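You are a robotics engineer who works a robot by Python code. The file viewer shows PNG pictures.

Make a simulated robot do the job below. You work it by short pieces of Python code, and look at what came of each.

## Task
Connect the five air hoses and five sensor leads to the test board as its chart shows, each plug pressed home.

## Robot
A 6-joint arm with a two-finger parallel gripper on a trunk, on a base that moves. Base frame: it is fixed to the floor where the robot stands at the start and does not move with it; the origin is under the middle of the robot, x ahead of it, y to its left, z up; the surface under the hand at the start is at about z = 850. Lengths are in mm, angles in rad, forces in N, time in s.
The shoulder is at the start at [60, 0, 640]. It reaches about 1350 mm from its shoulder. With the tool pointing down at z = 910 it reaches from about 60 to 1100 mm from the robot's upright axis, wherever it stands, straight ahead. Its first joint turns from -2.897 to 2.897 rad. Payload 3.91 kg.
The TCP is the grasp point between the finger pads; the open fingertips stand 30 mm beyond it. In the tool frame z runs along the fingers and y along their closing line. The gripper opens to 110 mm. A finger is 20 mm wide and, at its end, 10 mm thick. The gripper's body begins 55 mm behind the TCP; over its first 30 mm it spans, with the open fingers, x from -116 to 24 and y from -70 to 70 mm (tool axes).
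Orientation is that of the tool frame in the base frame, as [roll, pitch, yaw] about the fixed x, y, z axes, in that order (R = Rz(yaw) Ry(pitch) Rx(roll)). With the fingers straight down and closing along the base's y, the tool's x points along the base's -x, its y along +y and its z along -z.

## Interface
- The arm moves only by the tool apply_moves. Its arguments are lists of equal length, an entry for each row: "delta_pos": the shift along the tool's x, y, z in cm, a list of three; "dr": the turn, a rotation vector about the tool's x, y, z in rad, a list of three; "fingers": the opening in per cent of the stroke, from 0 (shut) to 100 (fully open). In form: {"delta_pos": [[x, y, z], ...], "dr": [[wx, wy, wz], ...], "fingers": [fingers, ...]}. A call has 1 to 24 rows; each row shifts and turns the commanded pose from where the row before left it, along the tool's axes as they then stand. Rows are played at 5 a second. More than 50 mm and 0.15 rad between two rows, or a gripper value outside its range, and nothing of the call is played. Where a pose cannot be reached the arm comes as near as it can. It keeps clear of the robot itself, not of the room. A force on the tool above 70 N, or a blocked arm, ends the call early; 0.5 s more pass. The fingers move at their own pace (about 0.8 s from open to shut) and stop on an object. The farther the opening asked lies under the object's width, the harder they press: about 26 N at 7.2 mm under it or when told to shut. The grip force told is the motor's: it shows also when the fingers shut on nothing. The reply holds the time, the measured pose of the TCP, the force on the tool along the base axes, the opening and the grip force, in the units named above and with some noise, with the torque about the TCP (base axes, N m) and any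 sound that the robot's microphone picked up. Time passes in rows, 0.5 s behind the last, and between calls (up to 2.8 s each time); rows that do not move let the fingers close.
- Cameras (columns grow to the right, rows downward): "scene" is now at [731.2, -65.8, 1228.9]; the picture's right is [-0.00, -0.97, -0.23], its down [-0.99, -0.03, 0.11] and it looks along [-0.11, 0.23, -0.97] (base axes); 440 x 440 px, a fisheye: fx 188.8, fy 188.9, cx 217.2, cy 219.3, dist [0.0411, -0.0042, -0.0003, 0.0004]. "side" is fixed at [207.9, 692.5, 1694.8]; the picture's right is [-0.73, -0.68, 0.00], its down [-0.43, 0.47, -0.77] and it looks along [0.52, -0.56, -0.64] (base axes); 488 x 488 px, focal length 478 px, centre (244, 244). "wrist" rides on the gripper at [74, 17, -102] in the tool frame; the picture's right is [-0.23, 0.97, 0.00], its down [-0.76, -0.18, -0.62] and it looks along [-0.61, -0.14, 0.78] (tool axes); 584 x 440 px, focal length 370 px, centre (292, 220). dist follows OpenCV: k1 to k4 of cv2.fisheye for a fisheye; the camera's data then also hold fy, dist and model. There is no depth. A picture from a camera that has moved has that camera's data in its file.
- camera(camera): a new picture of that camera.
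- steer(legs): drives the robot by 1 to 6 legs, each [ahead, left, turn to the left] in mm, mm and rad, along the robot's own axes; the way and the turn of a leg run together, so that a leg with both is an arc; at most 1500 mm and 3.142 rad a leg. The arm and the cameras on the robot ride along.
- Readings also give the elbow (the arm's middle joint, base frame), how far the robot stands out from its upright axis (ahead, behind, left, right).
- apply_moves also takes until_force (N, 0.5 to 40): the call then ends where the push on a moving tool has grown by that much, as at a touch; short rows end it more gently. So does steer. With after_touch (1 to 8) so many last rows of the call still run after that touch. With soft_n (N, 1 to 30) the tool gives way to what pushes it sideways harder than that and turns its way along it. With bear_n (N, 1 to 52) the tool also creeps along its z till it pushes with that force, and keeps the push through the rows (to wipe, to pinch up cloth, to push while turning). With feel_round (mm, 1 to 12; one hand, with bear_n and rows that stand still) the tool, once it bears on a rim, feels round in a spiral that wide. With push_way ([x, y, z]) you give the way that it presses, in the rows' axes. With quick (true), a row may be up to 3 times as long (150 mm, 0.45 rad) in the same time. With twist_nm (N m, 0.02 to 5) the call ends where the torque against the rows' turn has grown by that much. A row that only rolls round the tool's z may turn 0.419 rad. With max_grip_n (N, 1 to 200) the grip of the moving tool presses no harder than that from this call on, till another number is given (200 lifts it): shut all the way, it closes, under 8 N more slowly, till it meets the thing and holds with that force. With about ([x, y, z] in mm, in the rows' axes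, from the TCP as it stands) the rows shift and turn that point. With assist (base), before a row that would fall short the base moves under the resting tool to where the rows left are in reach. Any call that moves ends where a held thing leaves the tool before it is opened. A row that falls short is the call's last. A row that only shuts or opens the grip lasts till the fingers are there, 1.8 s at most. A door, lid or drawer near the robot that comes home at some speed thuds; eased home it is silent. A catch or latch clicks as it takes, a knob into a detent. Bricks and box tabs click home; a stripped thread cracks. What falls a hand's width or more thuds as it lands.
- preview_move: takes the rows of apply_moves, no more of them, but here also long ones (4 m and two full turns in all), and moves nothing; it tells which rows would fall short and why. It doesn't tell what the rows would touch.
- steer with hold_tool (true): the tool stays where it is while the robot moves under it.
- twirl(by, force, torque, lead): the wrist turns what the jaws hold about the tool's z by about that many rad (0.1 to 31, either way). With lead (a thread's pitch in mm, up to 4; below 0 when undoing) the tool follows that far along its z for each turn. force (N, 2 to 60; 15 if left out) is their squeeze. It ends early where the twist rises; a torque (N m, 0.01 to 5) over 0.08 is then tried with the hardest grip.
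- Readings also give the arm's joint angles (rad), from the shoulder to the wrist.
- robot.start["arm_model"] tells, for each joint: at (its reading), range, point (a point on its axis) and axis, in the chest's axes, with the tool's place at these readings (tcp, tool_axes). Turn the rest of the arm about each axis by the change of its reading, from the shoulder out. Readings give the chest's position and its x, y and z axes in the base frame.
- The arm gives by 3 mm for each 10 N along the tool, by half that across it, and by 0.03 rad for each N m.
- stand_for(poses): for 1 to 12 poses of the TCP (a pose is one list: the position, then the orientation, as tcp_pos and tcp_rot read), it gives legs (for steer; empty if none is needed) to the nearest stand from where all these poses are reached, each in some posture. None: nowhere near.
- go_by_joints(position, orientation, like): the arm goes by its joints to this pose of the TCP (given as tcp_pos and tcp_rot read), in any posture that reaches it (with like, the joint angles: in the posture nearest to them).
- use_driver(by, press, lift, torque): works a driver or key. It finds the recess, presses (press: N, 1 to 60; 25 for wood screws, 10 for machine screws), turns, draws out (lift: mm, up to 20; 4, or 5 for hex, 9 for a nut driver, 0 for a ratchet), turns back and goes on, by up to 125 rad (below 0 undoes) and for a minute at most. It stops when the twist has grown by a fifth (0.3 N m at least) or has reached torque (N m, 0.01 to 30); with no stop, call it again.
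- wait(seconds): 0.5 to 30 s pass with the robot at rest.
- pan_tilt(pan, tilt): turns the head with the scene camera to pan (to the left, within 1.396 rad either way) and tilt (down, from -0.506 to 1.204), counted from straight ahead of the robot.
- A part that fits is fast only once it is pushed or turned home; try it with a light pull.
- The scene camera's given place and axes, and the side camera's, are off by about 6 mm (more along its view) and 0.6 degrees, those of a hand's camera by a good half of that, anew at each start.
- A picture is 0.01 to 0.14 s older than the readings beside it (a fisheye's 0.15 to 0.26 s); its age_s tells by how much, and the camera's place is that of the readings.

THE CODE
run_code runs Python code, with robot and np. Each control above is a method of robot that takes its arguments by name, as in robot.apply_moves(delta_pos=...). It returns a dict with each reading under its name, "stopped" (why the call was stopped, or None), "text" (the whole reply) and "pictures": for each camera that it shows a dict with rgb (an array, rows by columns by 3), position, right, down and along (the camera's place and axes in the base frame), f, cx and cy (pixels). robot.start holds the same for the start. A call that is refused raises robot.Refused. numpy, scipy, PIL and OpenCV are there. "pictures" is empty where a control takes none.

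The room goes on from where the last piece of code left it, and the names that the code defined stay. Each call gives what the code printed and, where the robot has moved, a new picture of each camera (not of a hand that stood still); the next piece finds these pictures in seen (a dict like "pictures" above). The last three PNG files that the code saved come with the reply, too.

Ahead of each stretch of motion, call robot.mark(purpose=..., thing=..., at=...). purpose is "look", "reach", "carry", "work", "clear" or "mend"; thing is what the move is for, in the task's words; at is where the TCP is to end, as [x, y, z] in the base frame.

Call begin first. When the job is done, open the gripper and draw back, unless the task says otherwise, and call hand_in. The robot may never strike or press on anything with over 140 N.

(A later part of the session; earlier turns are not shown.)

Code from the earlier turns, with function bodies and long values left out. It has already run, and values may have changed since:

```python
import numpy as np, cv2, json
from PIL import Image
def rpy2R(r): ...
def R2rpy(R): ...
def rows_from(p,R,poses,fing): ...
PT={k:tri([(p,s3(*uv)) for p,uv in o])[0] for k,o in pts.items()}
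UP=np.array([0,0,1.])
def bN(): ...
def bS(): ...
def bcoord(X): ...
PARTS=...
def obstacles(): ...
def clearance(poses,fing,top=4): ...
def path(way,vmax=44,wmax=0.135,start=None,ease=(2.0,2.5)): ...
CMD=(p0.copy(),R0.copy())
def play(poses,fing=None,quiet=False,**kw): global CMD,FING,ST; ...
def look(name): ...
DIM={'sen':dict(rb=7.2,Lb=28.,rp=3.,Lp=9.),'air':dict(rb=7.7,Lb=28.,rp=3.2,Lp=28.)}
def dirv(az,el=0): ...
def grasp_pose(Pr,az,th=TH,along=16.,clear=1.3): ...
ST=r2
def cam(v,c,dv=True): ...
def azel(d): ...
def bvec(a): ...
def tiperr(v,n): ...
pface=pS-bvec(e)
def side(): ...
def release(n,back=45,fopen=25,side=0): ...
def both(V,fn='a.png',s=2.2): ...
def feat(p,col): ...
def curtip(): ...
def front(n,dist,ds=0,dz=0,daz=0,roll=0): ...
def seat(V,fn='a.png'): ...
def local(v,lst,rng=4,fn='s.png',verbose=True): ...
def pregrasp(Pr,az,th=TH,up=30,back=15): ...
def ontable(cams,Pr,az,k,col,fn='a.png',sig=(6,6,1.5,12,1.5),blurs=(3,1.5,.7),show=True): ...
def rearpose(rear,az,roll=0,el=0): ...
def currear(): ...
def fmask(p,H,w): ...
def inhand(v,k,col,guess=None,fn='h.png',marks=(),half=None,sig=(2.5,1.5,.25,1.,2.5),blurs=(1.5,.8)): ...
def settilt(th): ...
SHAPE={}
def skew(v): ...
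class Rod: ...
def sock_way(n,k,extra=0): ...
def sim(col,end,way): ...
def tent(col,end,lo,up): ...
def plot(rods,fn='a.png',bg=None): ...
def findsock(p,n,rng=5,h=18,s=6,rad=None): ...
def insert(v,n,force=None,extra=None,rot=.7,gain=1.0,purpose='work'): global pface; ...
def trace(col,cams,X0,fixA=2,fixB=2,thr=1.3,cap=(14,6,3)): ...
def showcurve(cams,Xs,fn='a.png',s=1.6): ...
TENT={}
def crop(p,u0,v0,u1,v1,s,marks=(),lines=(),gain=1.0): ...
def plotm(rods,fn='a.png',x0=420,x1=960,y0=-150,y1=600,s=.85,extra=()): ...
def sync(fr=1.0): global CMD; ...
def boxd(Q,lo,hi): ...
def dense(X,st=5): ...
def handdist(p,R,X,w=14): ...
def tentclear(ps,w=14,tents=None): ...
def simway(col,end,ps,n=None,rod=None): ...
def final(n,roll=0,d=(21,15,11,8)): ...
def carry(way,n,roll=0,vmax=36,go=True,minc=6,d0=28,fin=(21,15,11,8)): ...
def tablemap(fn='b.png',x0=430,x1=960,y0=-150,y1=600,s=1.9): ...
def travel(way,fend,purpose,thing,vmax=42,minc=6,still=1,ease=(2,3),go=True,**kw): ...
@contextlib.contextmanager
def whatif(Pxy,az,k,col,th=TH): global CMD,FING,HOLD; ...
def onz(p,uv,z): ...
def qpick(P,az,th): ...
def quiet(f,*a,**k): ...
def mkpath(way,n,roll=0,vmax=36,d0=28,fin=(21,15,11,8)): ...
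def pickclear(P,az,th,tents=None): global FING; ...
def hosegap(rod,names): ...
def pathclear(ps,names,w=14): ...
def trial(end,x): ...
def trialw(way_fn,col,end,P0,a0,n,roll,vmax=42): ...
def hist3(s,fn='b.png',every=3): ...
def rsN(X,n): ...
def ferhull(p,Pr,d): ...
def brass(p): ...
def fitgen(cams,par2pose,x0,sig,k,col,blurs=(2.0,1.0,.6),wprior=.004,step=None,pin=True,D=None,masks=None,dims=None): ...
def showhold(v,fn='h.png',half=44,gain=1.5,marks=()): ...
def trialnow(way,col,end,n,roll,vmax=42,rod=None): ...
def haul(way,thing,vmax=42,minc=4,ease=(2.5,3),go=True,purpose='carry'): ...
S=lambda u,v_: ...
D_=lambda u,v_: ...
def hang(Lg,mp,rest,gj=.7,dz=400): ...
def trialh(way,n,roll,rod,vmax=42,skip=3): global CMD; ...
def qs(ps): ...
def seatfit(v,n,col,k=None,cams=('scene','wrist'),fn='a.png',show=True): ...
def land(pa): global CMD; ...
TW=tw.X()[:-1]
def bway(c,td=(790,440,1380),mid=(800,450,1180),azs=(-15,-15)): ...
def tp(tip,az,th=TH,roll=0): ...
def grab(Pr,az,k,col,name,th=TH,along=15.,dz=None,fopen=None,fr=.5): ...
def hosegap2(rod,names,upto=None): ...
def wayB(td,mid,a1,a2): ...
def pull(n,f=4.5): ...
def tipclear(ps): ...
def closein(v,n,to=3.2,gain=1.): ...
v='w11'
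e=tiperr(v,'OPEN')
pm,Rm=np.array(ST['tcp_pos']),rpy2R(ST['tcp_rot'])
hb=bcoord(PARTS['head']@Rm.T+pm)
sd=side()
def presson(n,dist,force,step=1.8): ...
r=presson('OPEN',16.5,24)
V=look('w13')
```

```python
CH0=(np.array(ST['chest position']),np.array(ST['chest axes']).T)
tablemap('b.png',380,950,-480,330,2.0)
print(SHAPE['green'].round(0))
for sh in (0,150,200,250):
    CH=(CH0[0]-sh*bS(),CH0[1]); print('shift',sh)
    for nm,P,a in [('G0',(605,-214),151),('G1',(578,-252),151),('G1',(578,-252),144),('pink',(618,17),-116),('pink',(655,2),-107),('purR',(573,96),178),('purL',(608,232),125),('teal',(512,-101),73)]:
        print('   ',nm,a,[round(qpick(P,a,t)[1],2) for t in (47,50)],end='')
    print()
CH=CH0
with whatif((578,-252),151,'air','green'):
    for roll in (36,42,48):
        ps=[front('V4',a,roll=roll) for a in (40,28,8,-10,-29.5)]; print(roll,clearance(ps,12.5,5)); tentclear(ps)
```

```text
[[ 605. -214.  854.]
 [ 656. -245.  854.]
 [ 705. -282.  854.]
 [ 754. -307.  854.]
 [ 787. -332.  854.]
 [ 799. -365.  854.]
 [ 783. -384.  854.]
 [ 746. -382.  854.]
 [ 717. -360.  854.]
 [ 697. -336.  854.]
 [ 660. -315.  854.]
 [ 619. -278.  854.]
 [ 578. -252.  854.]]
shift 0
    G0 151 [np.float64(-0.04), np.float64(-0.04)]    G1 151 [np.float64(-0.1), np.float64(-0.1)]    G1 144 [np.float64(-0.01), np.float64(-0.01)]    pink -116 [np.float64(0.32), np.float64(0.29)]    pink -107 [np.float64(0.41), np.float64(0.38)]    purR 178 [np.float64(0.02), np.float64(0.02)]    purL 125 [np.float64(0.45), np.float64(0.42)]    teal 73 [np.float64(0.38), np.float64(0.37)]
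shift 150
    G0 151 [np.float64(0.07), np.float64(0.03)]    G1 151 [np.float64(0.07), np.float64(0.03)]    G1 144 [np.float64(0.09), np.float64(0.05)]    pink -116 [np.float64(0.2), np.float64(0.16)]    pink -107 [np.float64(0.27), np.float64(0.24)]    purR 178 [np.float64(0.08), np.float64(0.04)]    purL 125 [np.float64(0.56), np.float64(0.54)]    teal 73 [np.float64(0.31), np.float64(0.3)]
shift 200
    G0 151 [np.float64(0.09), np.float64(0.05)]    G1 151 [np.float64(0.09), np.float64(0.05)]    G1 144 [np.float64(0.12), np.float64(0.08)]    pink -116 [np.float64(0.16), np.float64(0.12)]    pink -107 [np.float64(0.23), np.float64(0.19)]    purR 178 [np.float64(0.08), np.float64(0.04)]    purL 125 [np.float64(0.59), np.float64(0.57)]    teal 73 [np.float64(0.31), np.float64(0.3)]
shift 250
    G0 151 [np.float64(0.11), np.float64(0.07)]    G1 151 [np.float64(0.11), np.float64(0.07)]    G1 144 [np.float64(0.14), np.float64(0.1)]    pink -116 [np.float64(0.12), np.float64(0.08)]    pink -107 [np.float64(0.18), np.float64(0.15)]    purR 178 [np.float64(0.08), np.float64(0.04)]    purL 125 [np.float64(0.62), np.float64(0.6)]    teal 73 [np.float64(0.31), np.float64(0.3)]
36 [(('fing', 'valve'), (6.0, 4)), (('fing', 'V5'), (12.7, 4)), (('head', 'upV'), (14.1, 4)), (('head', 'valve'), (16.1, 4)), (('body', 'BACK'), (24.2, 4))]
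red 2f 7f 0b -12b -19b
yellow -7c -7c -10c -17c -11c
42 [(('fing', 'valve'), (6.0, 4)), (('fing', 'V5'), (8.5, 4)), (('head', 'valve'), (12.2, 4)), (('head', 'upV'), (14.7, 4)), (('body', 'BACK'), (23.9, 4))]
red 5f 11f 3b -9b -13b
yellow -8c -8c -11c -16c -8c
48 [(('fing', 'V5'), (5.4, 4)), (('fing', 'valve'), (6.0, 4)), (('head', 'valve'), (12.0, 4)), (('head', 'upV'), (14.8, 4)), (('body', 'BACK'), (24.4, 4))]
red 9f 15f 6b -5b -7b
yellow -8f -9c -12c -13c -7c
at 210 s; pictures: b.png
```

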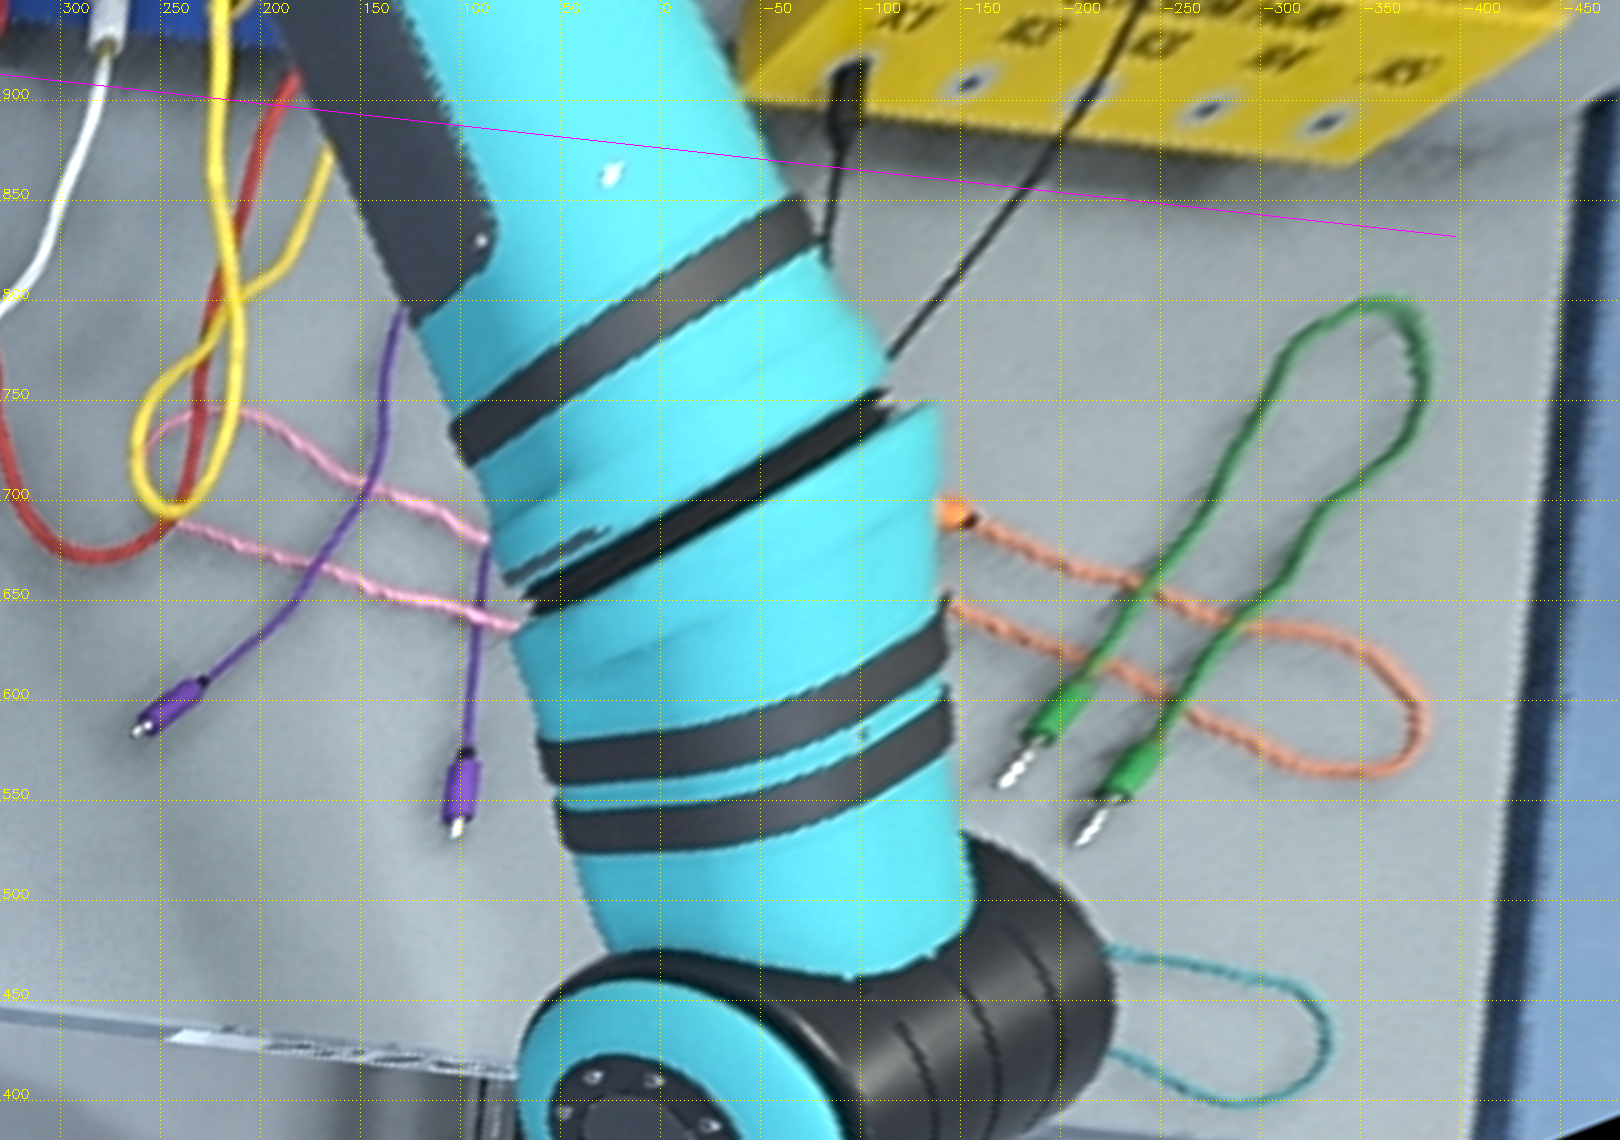

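```python
def P6(pose): return [*map(float,pose[0]),*map(float,R2rpy(pose[1]))]
gp=grasp_pose(np.array([578,-252,857.]),147,48,14.5)
with whatif((578,-252),147,'air','green',48): v4=front('V4',-29.5,roll=42)
for ps_ in ([gp],[gp,pregrasp((578,-252),147,48),v4]):
    print(robot.stand_for(poses=[P6(p) for p in ps_])['text'])
Image.fromarray(np.hstack([crop(cam('b4','scene'),220,150,440,440,3),crop(cam('w4','scene'),220,150,440,440,3),crop(side(),288,198,488,488,3)])).save('a.png')
```

```text
legs: [[0.0, -300.0, 0.0]]
legs: [[0.0, -375.0, 0.0]]
at 210 s; pictures: scene, wrist, side, a.png
```

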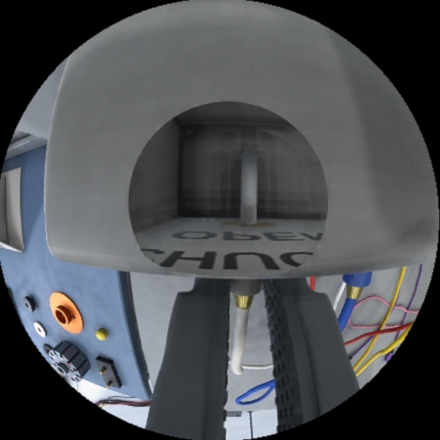

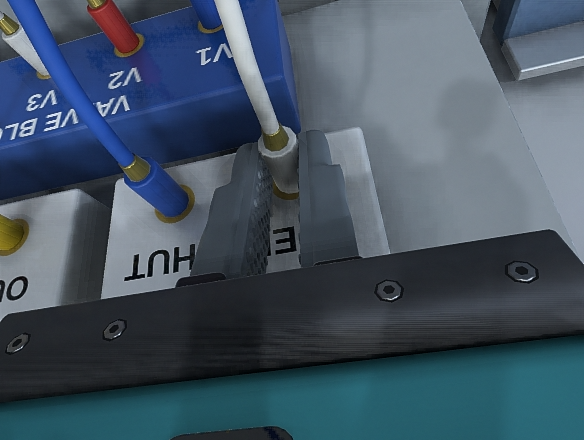

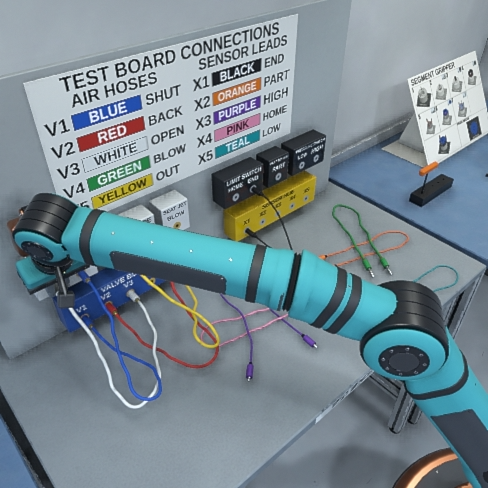

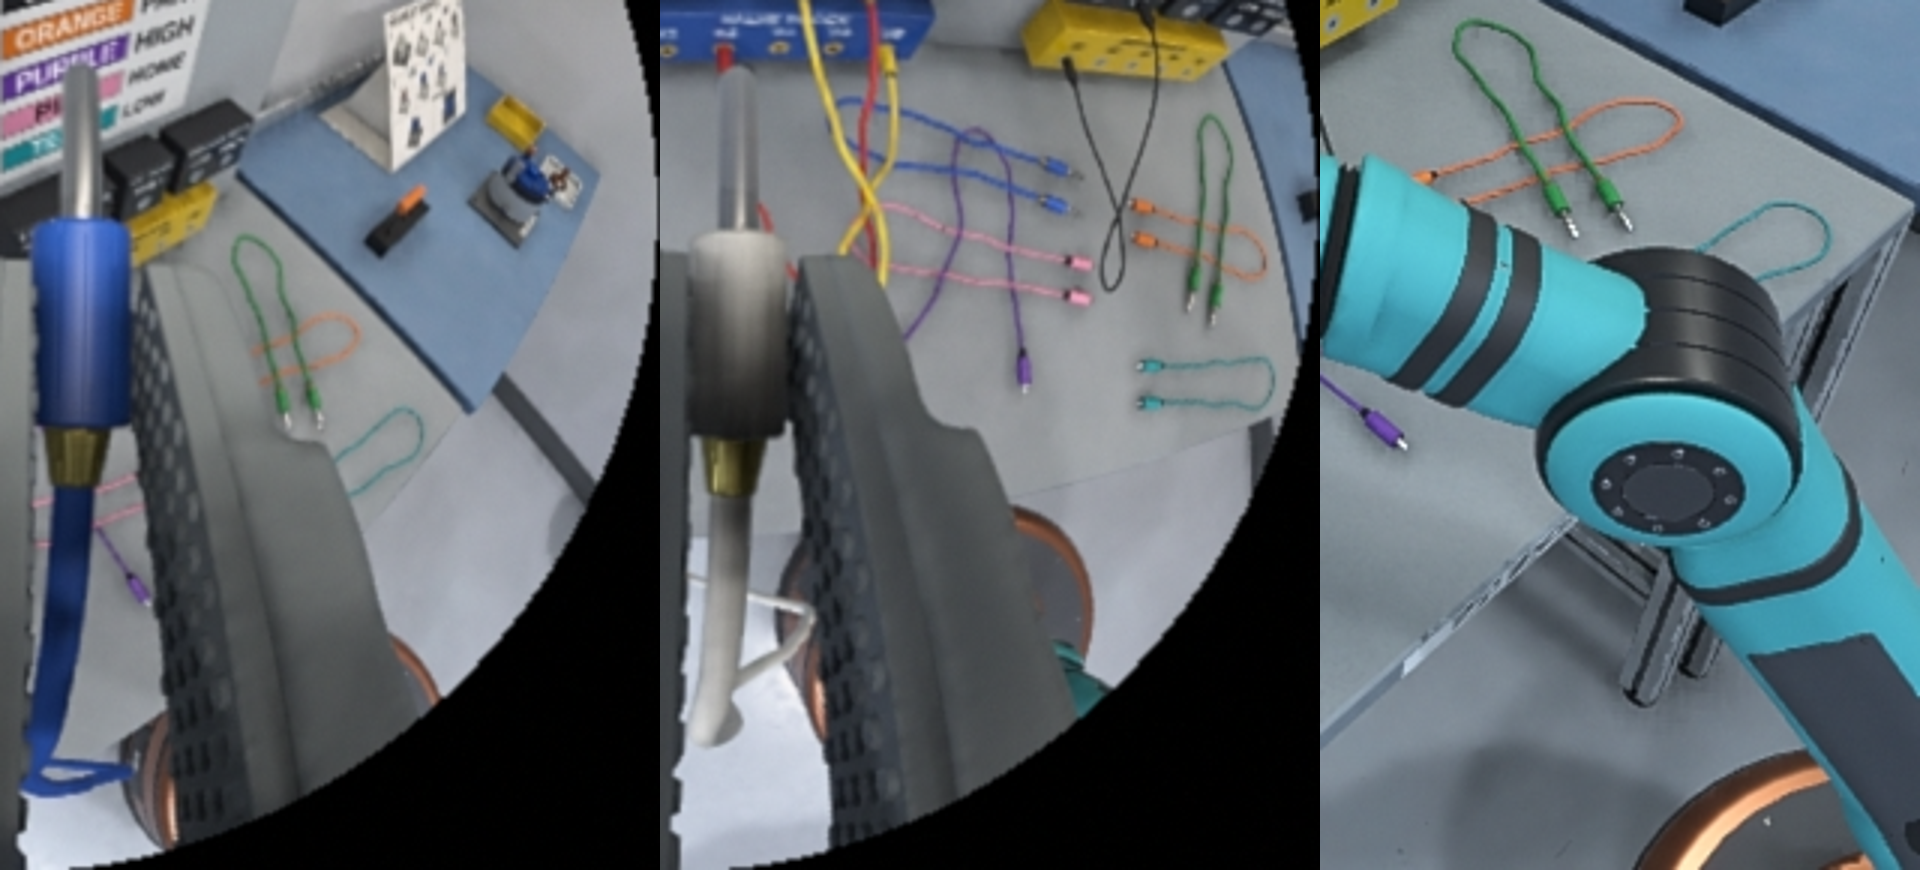

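```python
def pv(way,fing=20,start=None):
    ps=path(way,vmax=60,wmax=.25,start=start); st=max(1,-(-len(ps)//24)); return robot.preview_move(**rows_from(*CMD,ps[::-1][::st][::-1],float(fing)))['text'],qs(ps)[-1].round(2)
for P,a,t,z in [((573,96),150,50,0),((573,96),160,50,0),((573,96),166,50,0),((573,96),172,50,0),((573,96),178,47,0),((573,96),178,40,0),((573,96),178,30,0)]:
    g=grasp_pose(np.array([*P,857.]),a,t,14.5); print(a,t,*pv([tp([700,300,1000],40,35),tp([600,120,920],100,35),g]))
```

```text
150 50 every row is in reach [-0.02  0.17  1.87  0.43  1.87 -2.64  0.  ]
160 50 would fall short: row 15 (row 15: the arm would meet the robot's body; short by 8.0 mm and 0.14 rad; no clear posture reaches the last pose from here; it does with the base 0.0 mm ahead and -100.0 to the left; it does with the tool turned by [0.052, -0.209, -0.14] rad about the base axes; with assist the robot looks for a place from which the rows are in reach) [-0.06  0.19  1.84  0.33  1.92 -2.76  0.  ]
166 50 would fall short: row 14, 15 (row 14: the arm would meet the robot's body; short by 6.0 mm and 0.122 rad; no clear posture reaches the last pose from here; it does with the base 0.0 mm ahead and -200.0 to the left; it does with the tool turned by [0.07, -0.209, -0.14] rad about the base axes; with assist the robot looks for a place from which the rows are in reach) [-0.08  0.2   1.83  0.27  1.94 -2.83  0.  ]
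172 50 would fall short: row 15, 16 (row 15: the arm would meet the robot's body; short by 10.0 mm and 0.209 rad; no clear posture reaches the last pose from here; it does with the base 141.0 mm ahead and -141.0 to the left; it does with the tool turned by [-0.035, -0.262, 0.0] rad about the base axes; with assist the robot looks for a place from which the rows are in reach) [-0.1   0.21  1.82  0.2   1.96 -2.91  0.  ]
178 47 would fall short: row 14, 15, 16 (row 14: the arm would meet the robot's body; short by 3.0 mm and 0.07 rad; no clear posture reaches the last pose from here; it does with the base 0.0 mm ahead and -300.0 to the left; it does with the tool turned by [0.0, -0.262, 0.0] rad about the base axes; with assist the robot looks for a place from which the rows are in reach) [-0.13  0.19  1.82  0.13  1.94 -2.98  0.  ]
178 40 would fall short: row 15, 16 (row 15: the arm would meet the robot's body; short by 5.0 mm and 0.157 rad; no clear posture reaches the last pose from here; it does with the base 0.0 mm ahead and -200.0 to the left; it does with the tool turned by [0.14, -0.192, -0.122] rad about the base axes; with assist the robot looks for a place from which the rows are in reach) [-0.14  0.15  1.84  0.12  1.84 -2.98  0.  ]
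178 30 every row is in reach [-0.15  0.09  1.88  0.09  1.69 -2.97  0.  ]
at 210 s; pictures: scene, wrist, side
```

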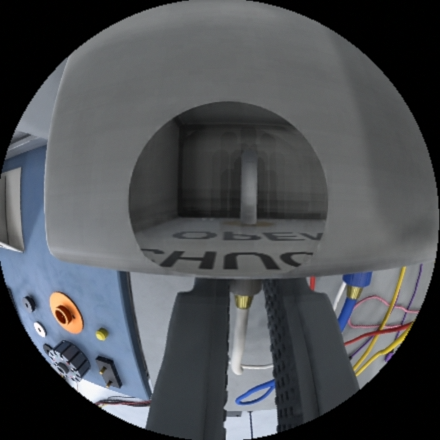

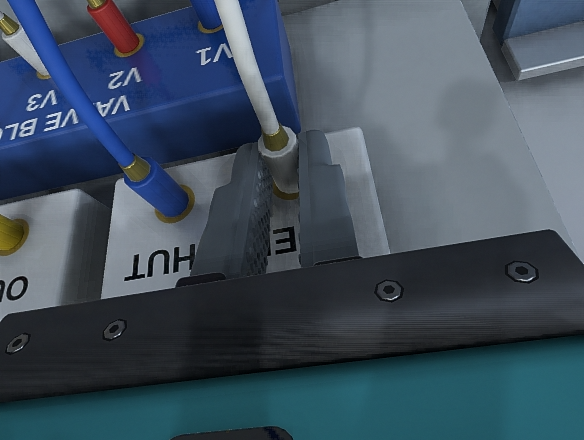

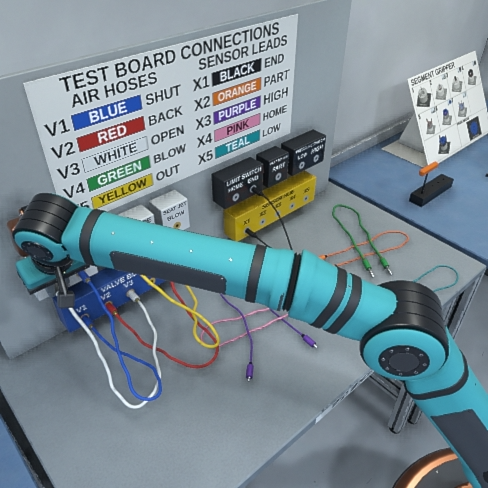

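```python
def pvshift(sh,way):
    d=sh*bS(); way=[(p+d,R) for p,R in way]; t,q=pv([tp([700,300,1050],0,35)]+way); return ('ok ' if 'every row' in t else t[17:95]),q[[2,4,5]].tolist()
def pickway(P,a,t,up=0):
    g=grasp_pose(np.array([*P,857.]),a,t,14); m=tp([P[0],P[1],900],a*.6,35); return [m,(g[0]+up*UP,g[1])]
for sh in (250,300,350):
    print('shift',sh)
    for nm,P,a,t,up in [('G1',(578,-252),151,48,0),('G1',(578,-252),145,48,0),('G1',(578,-252),145,48,15),('G1',(578,-252),145,44,28),('pink',(618,17),-116,48,20),('pink',(655,2),-107,48,20),('purR',(573,96),176,48,10)]:
        print('   ',nm,a,t,up,*pvshift(sh,pickway(P,a,t,up)))
    with whatif((578,-252),147,'air','green',48):
        print('    V4',*pvshift(sh,[front('V4',-29.5,roll=42)])); print('    top',*pvshift(sh,[rearpose([770,190,1380],40,0,20)]))
with whatif((578,-252),147,'air','green',48): print(clearance([front('V4',-29.5,roll=42)],12.5,5))
```

```text
shift 250
    G1 151 48 0  row 17, 18 (row 17: the arm would meet the robot's body; short by 2.0 mm and  [1.79, 1.91, -2.77]
    G1 145 48 0  row 17 (row 17: the arm would meet the robot's body; short by 2.0 mm and 0.05 [1.81, 1.89, -2.7]
    G1 145 48 15  row 17 (row 17: the arm would meet the robot's body; short by 3.0 mm and 0.08 [1.79, 1.91, -2.69]
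    G1 145 44 28 ok  [1.78, 1.88, -2.68]
    pink -116 48 20 ok  [1.58, 1.94, 2.58]
    pink -107 48 20 ok  [1.56, 1.87, 2.42]
    purR 176 48 10  row 19 (row 19: the arm would meet the robot's body; short by 1.0 mm and 0.07 [1.59, 1.94, -2.63]
    V4  row 3, 4, 5, 6, 7, 8, 9, 10, 11, 12, 13, 14, 15, 16, 17, 18, 19 (row 3: joint [1.56, 0.19, 1.46]
    top  row 5, 6, 7, 8, 9, 10, 11, 12, 13, 14, 15, 16, 17, 18, 19, 20 (row 5: joint 5 [0.93, 0.83, -0.27]
shift 300
    G1 151 48 0  row 17 (row 17: the arm would meet the robot's body; short by 3.0 mm and 0.07 [1.79, 1.89, -2.71]
    G1 145 48 0 ok  [1.81, 1.86, -2.64]
    G1 145 48 15 ok  [1.79, 1.89, -2.63]
    G1 145 44 28 ok  [1.78, 1.86, -2.61]
    pink -116 48 20  row 15 (row 15: the arm would meet the robot's body; short by 3.0 mm and 0.08 [1.51, 1.98, 2.61]
    pink -107 48 20 ok  [1.49, 1.91, 2.45]
    purR 176 48 10 ok  [1.52, 1.94, -2.57]
    V4  row 3, 4, 5, 6, 7, 8, 9, 10, 11, 12, 13, 14, 15, 16, 17, 18, 19 (row 3: the a [1.48, 0.24, 1.57]
    top  row 5, 6, 7, 8, 9, 10, 11, 12, 13, 14, 15, 16, 17, 18, 19, 20, 21 (row 5: joi [0.83, 0.85, -0.19]
shift 350
    G1 151 48 0 ok  [1.78, 1.87, -2.64]
    G1 145 48 0 ok  [1.8, 1.84, -2.57]
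    G1 145 48 15 ok  [1.78, 1.86, -2.56]
    G1 145 44 28 ok  [1.77, 1.83, -2.55]
    pink -116 48 20  row 14, 15 (row 14: the arm would meet the robot's body; short by 2.0 mm and  [1.42, 2.02, 2.64]
    pink -107 48 20 ok  [1.4, 1.96, 2.48]
    purR 176 48 10 ok  [1.45, 1.94, -2.51]
    V4  row 3, 4, 5, 6, 7, 8, 9, 10, 11, 12, 13, 14, 15, 16, 17, 18, 19, 20 (row 3: j [1.39, 0.29, 1.63]
    top  row 5, 6, 7, 8, 9, 10, 11, 12, 13, 14, 15, 16, 17, 18, 19, 20, 21 (row 5: joi [0.72, 0.88, -0.11]
[(('fing', 'valve'), (5.8, 0)), (('fing', 'V5'), (8.5, 0)), (('head', 'valve'), (8.8, 0)), (('head', 'upV'), (11.3, 0)), (('body', 'BACK'), (21.1, 0))]
at 210 s; pictures: scene, wrist, side
```

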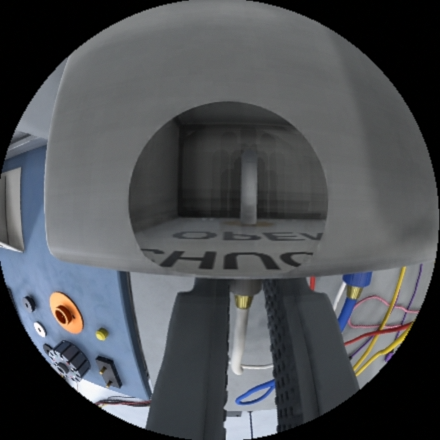

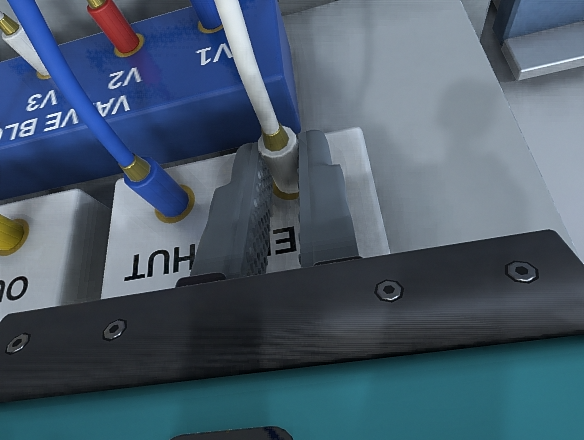

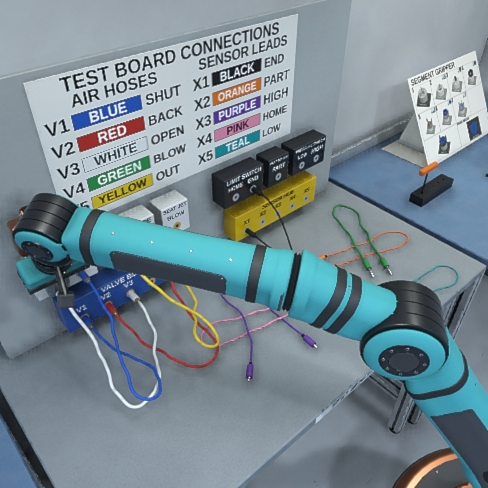

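```python
with whatif((578,-252),147,'air','green',48):
    W1=[rearpose([770,190,1380],40,0,20),rearpose([790,180,1100],25,15),front('V4',50,ds=-35,dz=35,roll=40),front('V4',8,roll=40),front('V4',-29.5,roll=40)]
with whatif((693,-157),64,'sen','orange',50):
    W2={n:[front(n,60,dz=60,roll=ro*.7),front(n,8,roll=ro),front(n,-9.5,roll=ro)] for n,ro in [('X2',33),('X3',40),('X4',20),('X5',0)]}
for sh in (0,300):
    for k in range(1,6): 
        d=sh*bS(); print(sh,k,*pv([tp([700,300,1150],0,45)]+[(p+d,R) for p,R in W1[:k]]))
    for n,w in W2.items(): print(sh,n,*pv([tp([700,200,1100],0,45)]+[(p+sh*bS(),R) for p,R in w]))
```

```text
0 1 every row is in reach [-0.1   0.03  1.17  0.69  0.96 -0.69  0.  ]
0 2 every row is in reach [-0.12  0.02  1.6   0.57  0.82 -0.44  0.  ]
0 3 every row is in reach [-0.24  0.01  1.95  0.79  0.22 -0.02  0.  ]
0 4 every row is in reach [-0.26  0.11  1.89  0.9   0.16 -0.13  0.  ]
0 5 every row is in reach [-0.24  0.17  1.82  0.9   0.19 -0.13  0.  ]
0 X2 every row is in reach [ 0.27  0.11  1.89  1.17  0.53 -0.76  0.  ]
0 X3 every row is in reach [ 0.38  0.14  1.88  1.29  0.68 -0.83  0.  ]
0 X4 every row is in reach [ 0.39  0.13  1.84  0.96  0.55 -0.81  0.  ]
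0 X5 every row is in reach [ 0.4   0.12  1.83  0.59  0.4  -0.74  0.  ]
300 1 every row is in reach [-0.54  0.28  0.83  0.19  0.85 -0.19  0.  ]
300 2 every row is in reach [-0.53  0.24  1.32  0.16  0.72  0.14  0.  ]
300 3 every row is in reach [-0.63  0.27  1.63 -0.7   0.29  1.64  0.  ]
300 4 every row is in reach [-0.63  0.37  1.54 -0.74  0.27  1.68  0.  ]
300 5 every row is in reach [-0.6   0.42  1.47 -0.62  0.27  1.54  0.  ]
300 X2 every row is in reach [-0.2   0.14  1.85  0.57  0.18  0.08  0.  ]
300 X3 every row is in reach [-0.1   0.12  1.9   1.25  0.26 -0.55  0.  ]
300 X4 every row is in reach [-0.08  0.1   1.87  0.28  0.26  0.12  0.  ]
300 X5 every row is in reach [-0.08  0.1   1.86 -0.42  0.35  0.52  0.  ]
at 210 s; pictures: scene, wrist, side
```

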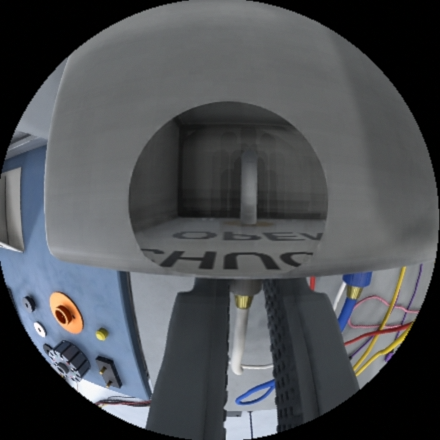

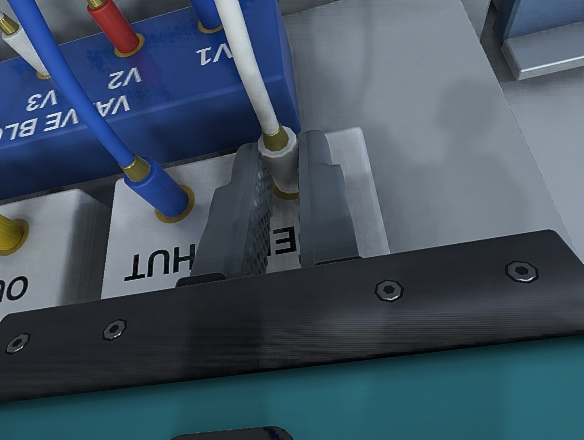

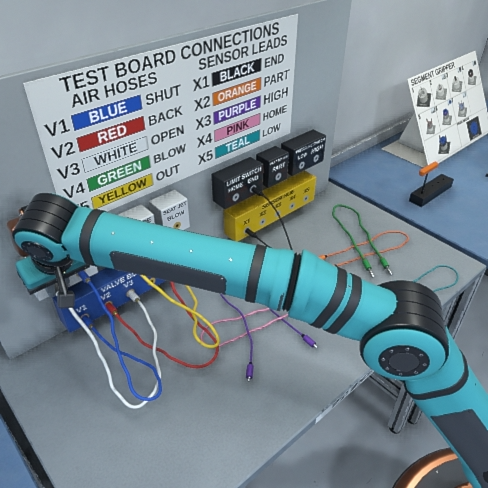

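```python
release('OPEN',back=80,fopen=27)
print(clearance([(CMD[0]-a*bS(),CMD[1]) for a in np.arange(0,320,20)],27,3)); tentclear([(CMD[0]-a*bS(),CMD[1]) for a in np.arange(0,320,20)],30)
V=look('m0'); sd=side(); print(ST['robot x, y, heading'])
Image.fromarray(crop(sd,0,170,260,430,4)).save('a.png')
```

```text
t 212.6 tcp [ 859.1  452.8 1125.5] err [-0.89 -2.64 -2.14] [-0.    0.    0.11] F [0.0, -0.9, -0.1] w 30.0 0.0 | None | ["joints allow a turn about the tool's z of: [2.269, -3.665]"]
[(('fing', 'upV'), (48.0, 0)), (('head', 'board'), (54.2, 0)), (('fing', 'SHUT'), (62.7, 4))]
[0.9, 1.6, 0.001]
at 213 s; pictures: scene, wrist, side, a.png
```

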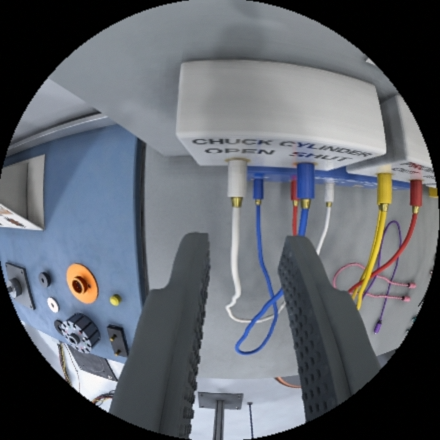

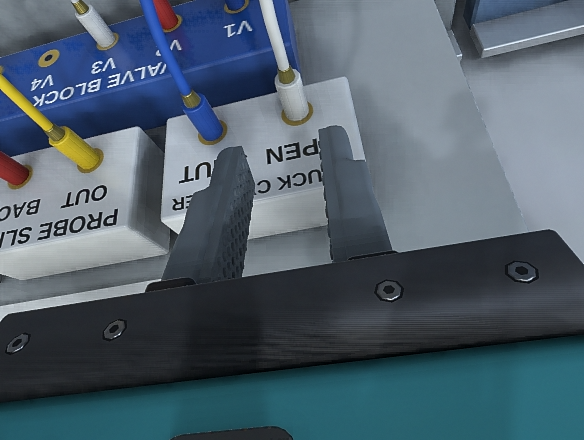

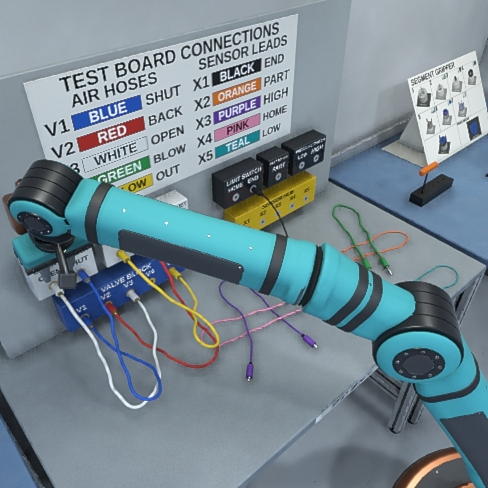

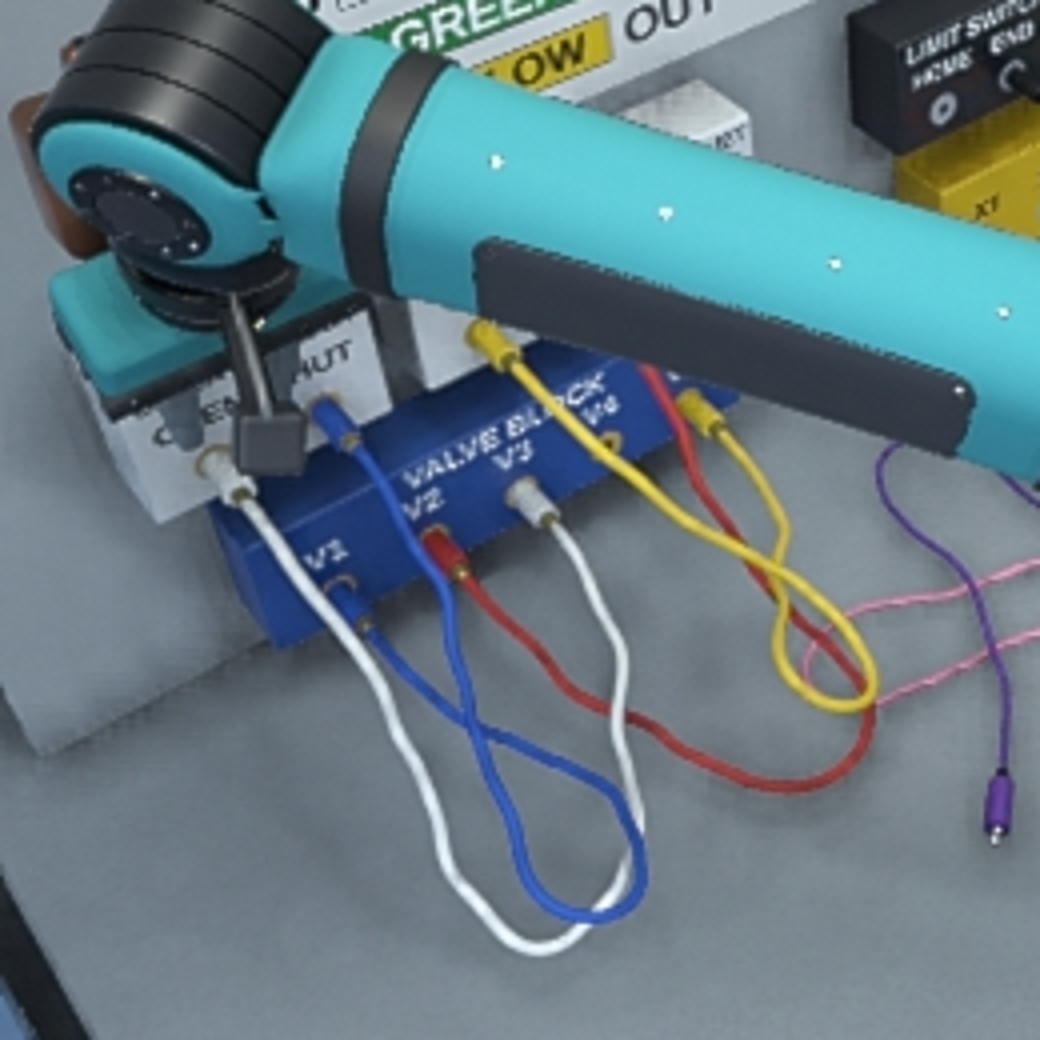

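```python
robot.mark(purpose='reach',thing='green air hose plug',at=(CMD[0]+[-35,-300,0]).tolist())
r=robot.steer(legs=[[-35,-300,0]]); ST=r; print(r['text'])
CMD=(np.array(r['tcp_pos']),rpy2R(r['tcp_rot'])); CH=(np.array(ST['chest position']),np.array(ST['chest axes']).T)
v='m1'; V=look(v)
local(v,[('wrist','BLOW'),('wrist','V4'),('scene','BLOW'),('scene','V4'),('scene','HOME'),('wrist','HOME'),('wrist','X2')],rng=8)
```

```text
time_s: 214.9
tcp_pos: [824.1, 148.9, 1127.8]
tcp_rot: [3.139, 0.451, 3.018]
ft_force: [0.0, 0.2, -0.3]
moment: [0.03, -0.01, 0.0]
grip_width: 30.0
finger_force: 0.0
joint angles: [-0.579, 0.497, 0.0, 0.829, -0.286, 1.461, 0.686]
elbow: [295.1, -128.5, 1138.8]
robot x, y, heading: [-31.0, -306.0, 0.002]
stands out: [920.0, 305.0, 527.0, 305.0]
chest position: [26.8, -303.8, 638.9]
chest axes: [[1.0, 0.002, -0.0045], [-0.002, 1.0, -0.0022], [0.0045, 0.0022, 1.0]]
head pan, tilt: [0.058, 0.539]
local m1 [('w', 'BLOW'), ('w', 'HOME'), ('w', 'X2')] dv [-0.77  0.4  -0.21] [ 0.02 -0.01 -0.01] dh [0. 0. 0.] res px [0.1, 0.0, -0.1, -0.1, 0.1, 0.0]
at 215 s; pictures: scene, wrist, side, s.png
```

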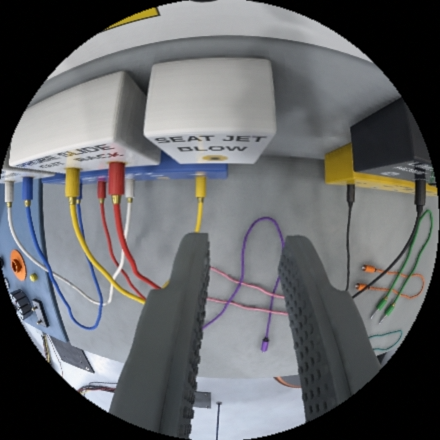

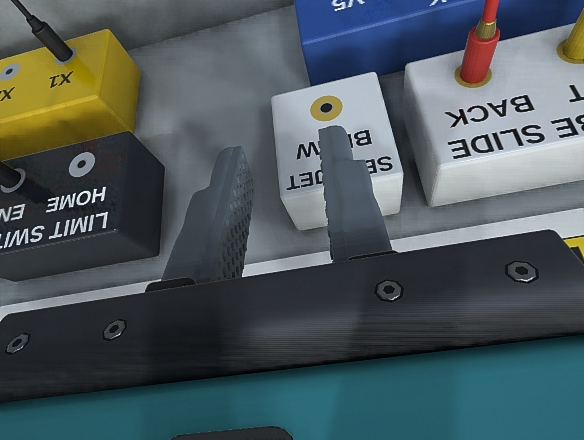

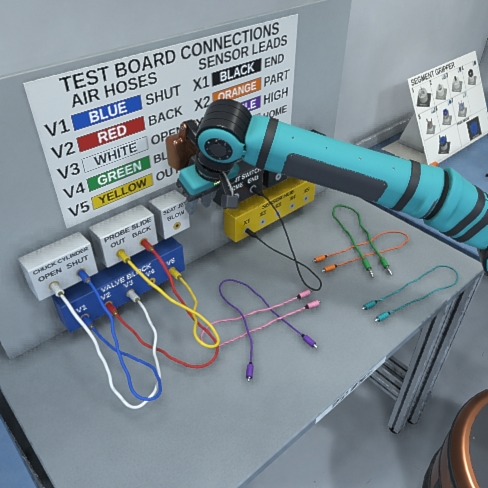

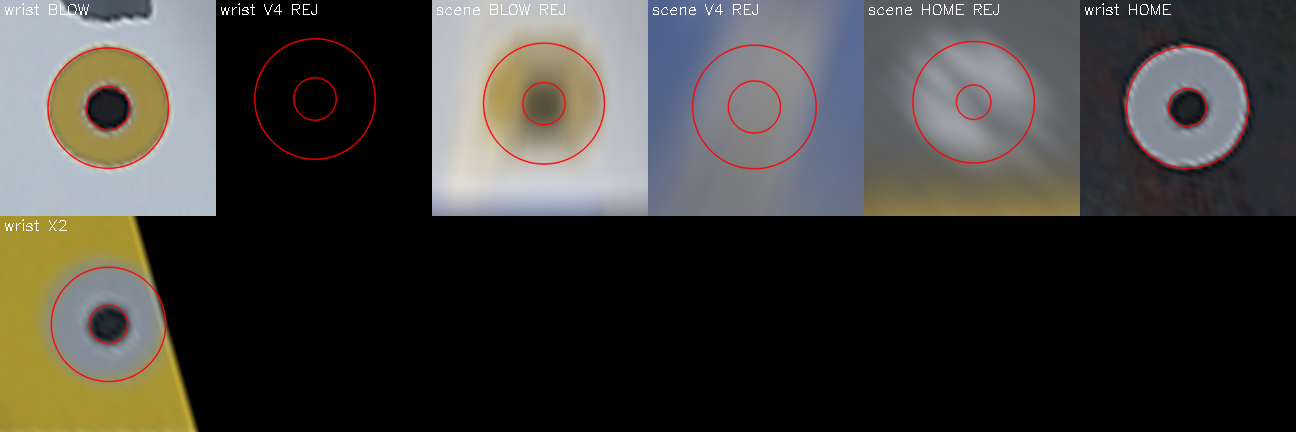

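```python
TENT['white']=TW.copy()
P0=(578,-252); th=47; pre=pregrasp(P0,144,th,up=24,back=10)
way=[tp([760,10,1095],35,32),tp([655,-170,1040],90,38),tp([590,-250,935],135,44),pre]
r=travel(way,26,'reach','green air hose plug',still=2)
V=look('g1'); both(V); cs=[cam('g1','scene'),cam('g1','wrist')]
Pr,az=ontable(cs,P0,151,'air','green','b.png')
```

```text
22 rows [(('fing', 'table'), (25.3, 21)), (('wcam', 'table'), (50.2, 21)), (('fing', 'upV'), (55.1, 0))] every row is in reach
t 220.6 tcp [ 589.8 -261.6  901.6] err [-1.1  -0.23 -1.47] [ 0.08  0.06 -0.18] F [-0.4, 0.1, -0.7] w 29.1 0.0 | None | ['mean force: [-0.06, -0.09, -0.18]', "joints allow a turn about the tool's z of: [5.236, 0.0]"]
green rear [ 574.78 -240.24  857.  ] mid z 856.49 az,el [144.68  -2.11] score 3.97
at 221 s; pictures: scene, wrist, side, a.png, b.png
```

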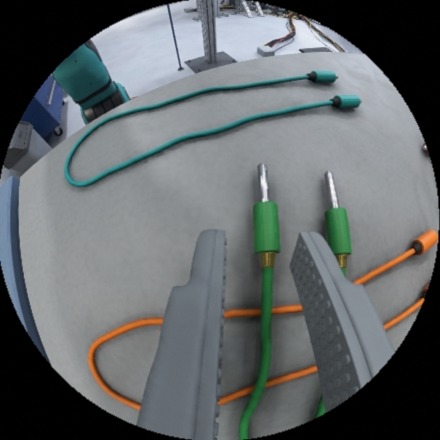

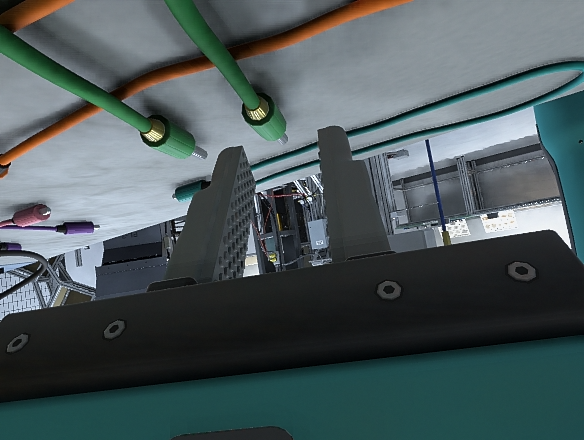

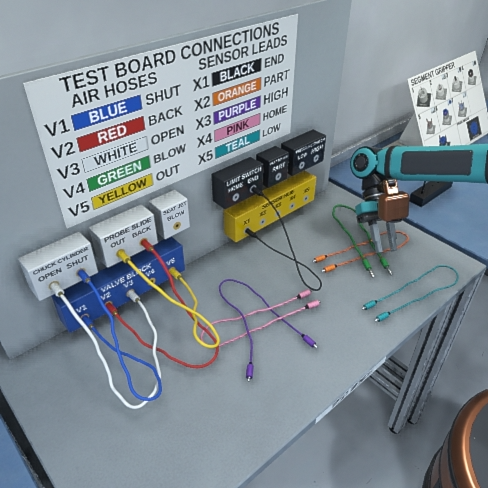

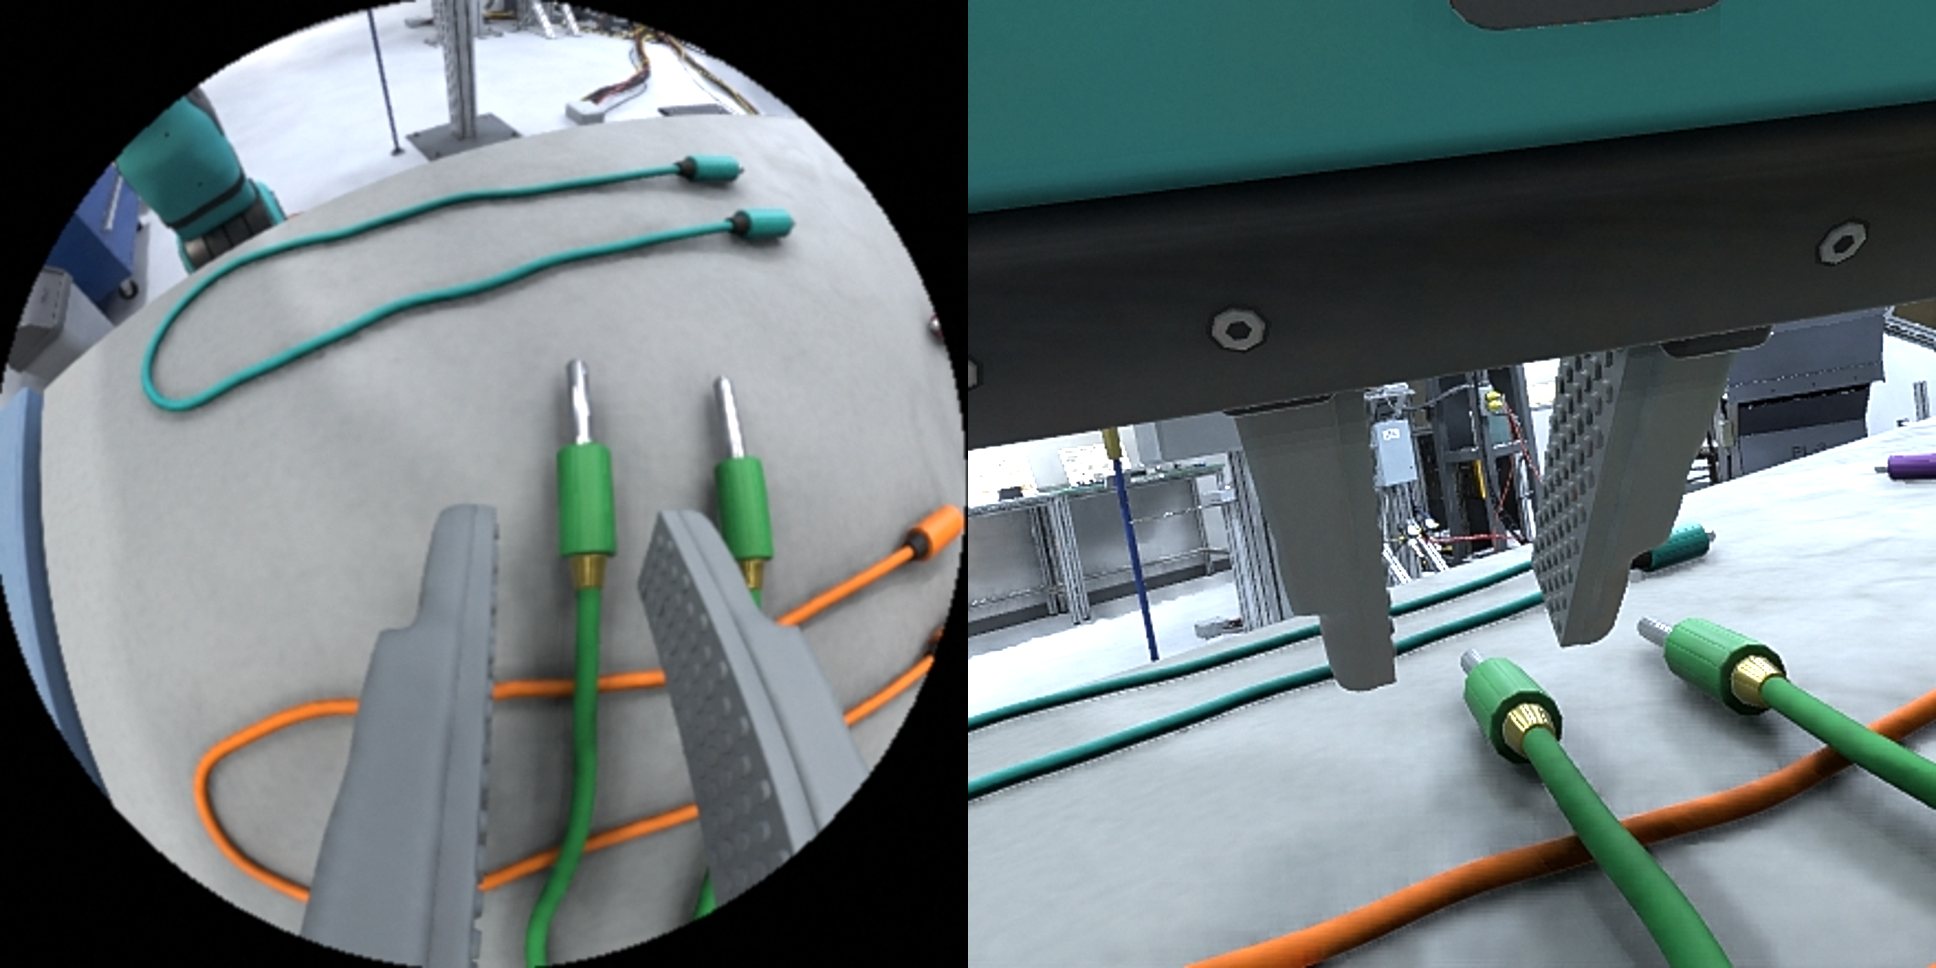

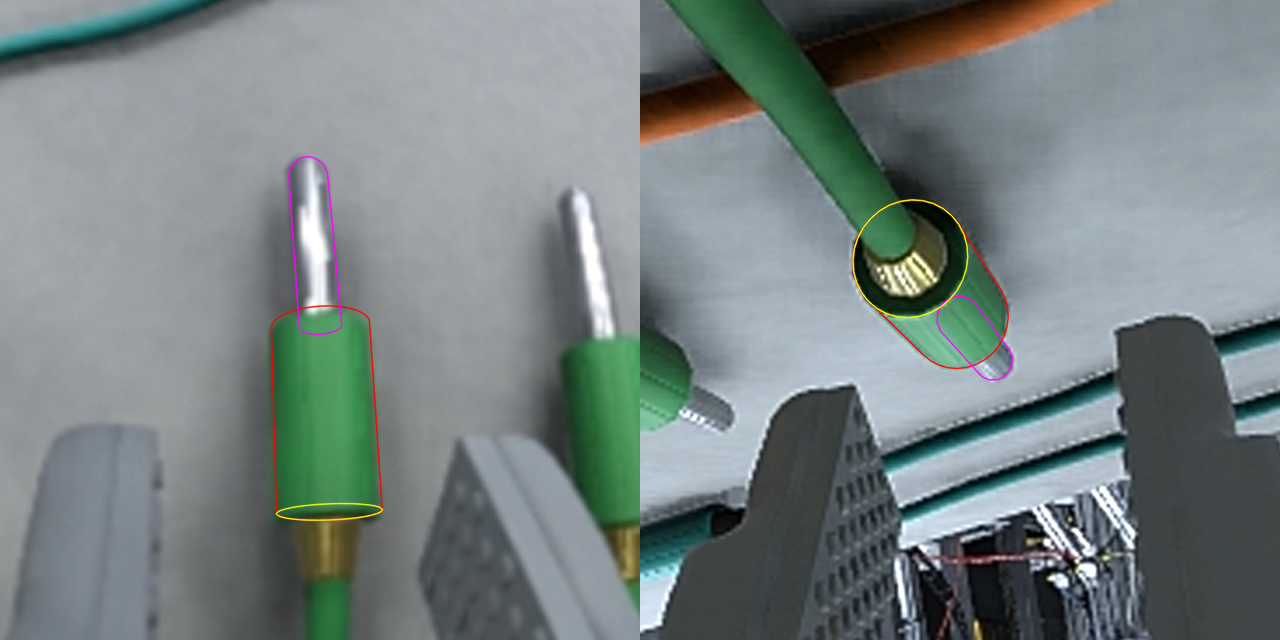

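```python
g=grasp_pose(Pr,az,47.5,14.); t,q=pv([(g[0]+9*UP-2*dirv(az),g[1]),g]); print(t,q); assert 'every row' in t
r=grab(Pr,az,'air','green','g2',th=47.5,along=14,dz=0)
print(clearance([front('V4',-29.5,roll=40)],12.5,5))
```

```text
every row is in reach [ 0.04  0.2   1.81  0.43  1.84 -2.6   0.  ]
[(('fing', 'table'), (1.3, 3)), (('wcam', 'table'), (24.9, 3)), (('body', 'table'), (48.4, 3)), (('wrist', 'upX'), (69.0, 0)), (('wrist', 'hub'), (87.6, 3))]
t 222.9 tcp [ 580.6 -244.9  879.1] err [-0.8   0.03  0.16] [ 0.08  0.15 -0.07] F [-0.5, -0.2, -0.7] w 13.5 25.4 | None | ['mean force: [0.16, -0.16, 0.25]', "joints allow a turn about the tool's z of: [5.236, 0.0]"]
change fwd,up,side,yaw,pitch [-2.75  1.97  0.33  1.34 -1.78] score 2.51
hold rear [11.36  0.15 17.69] tilt 49.3 yaw 1.3
(array([ 576.08, -241.88,  858.79]), array([146. ,  -1.6]))
[(('fing', 'valve'), (3.8, 0)), (('fing', 'V5'), (9.9, 0)), (('head', 'valve'), (10.1, 0)), (('head', 'upV'), (10.9, 0)), (('body', 'BACK'), (20.3, 0))]
at 223 s; pictures: scene, wrist, side, h.png
```

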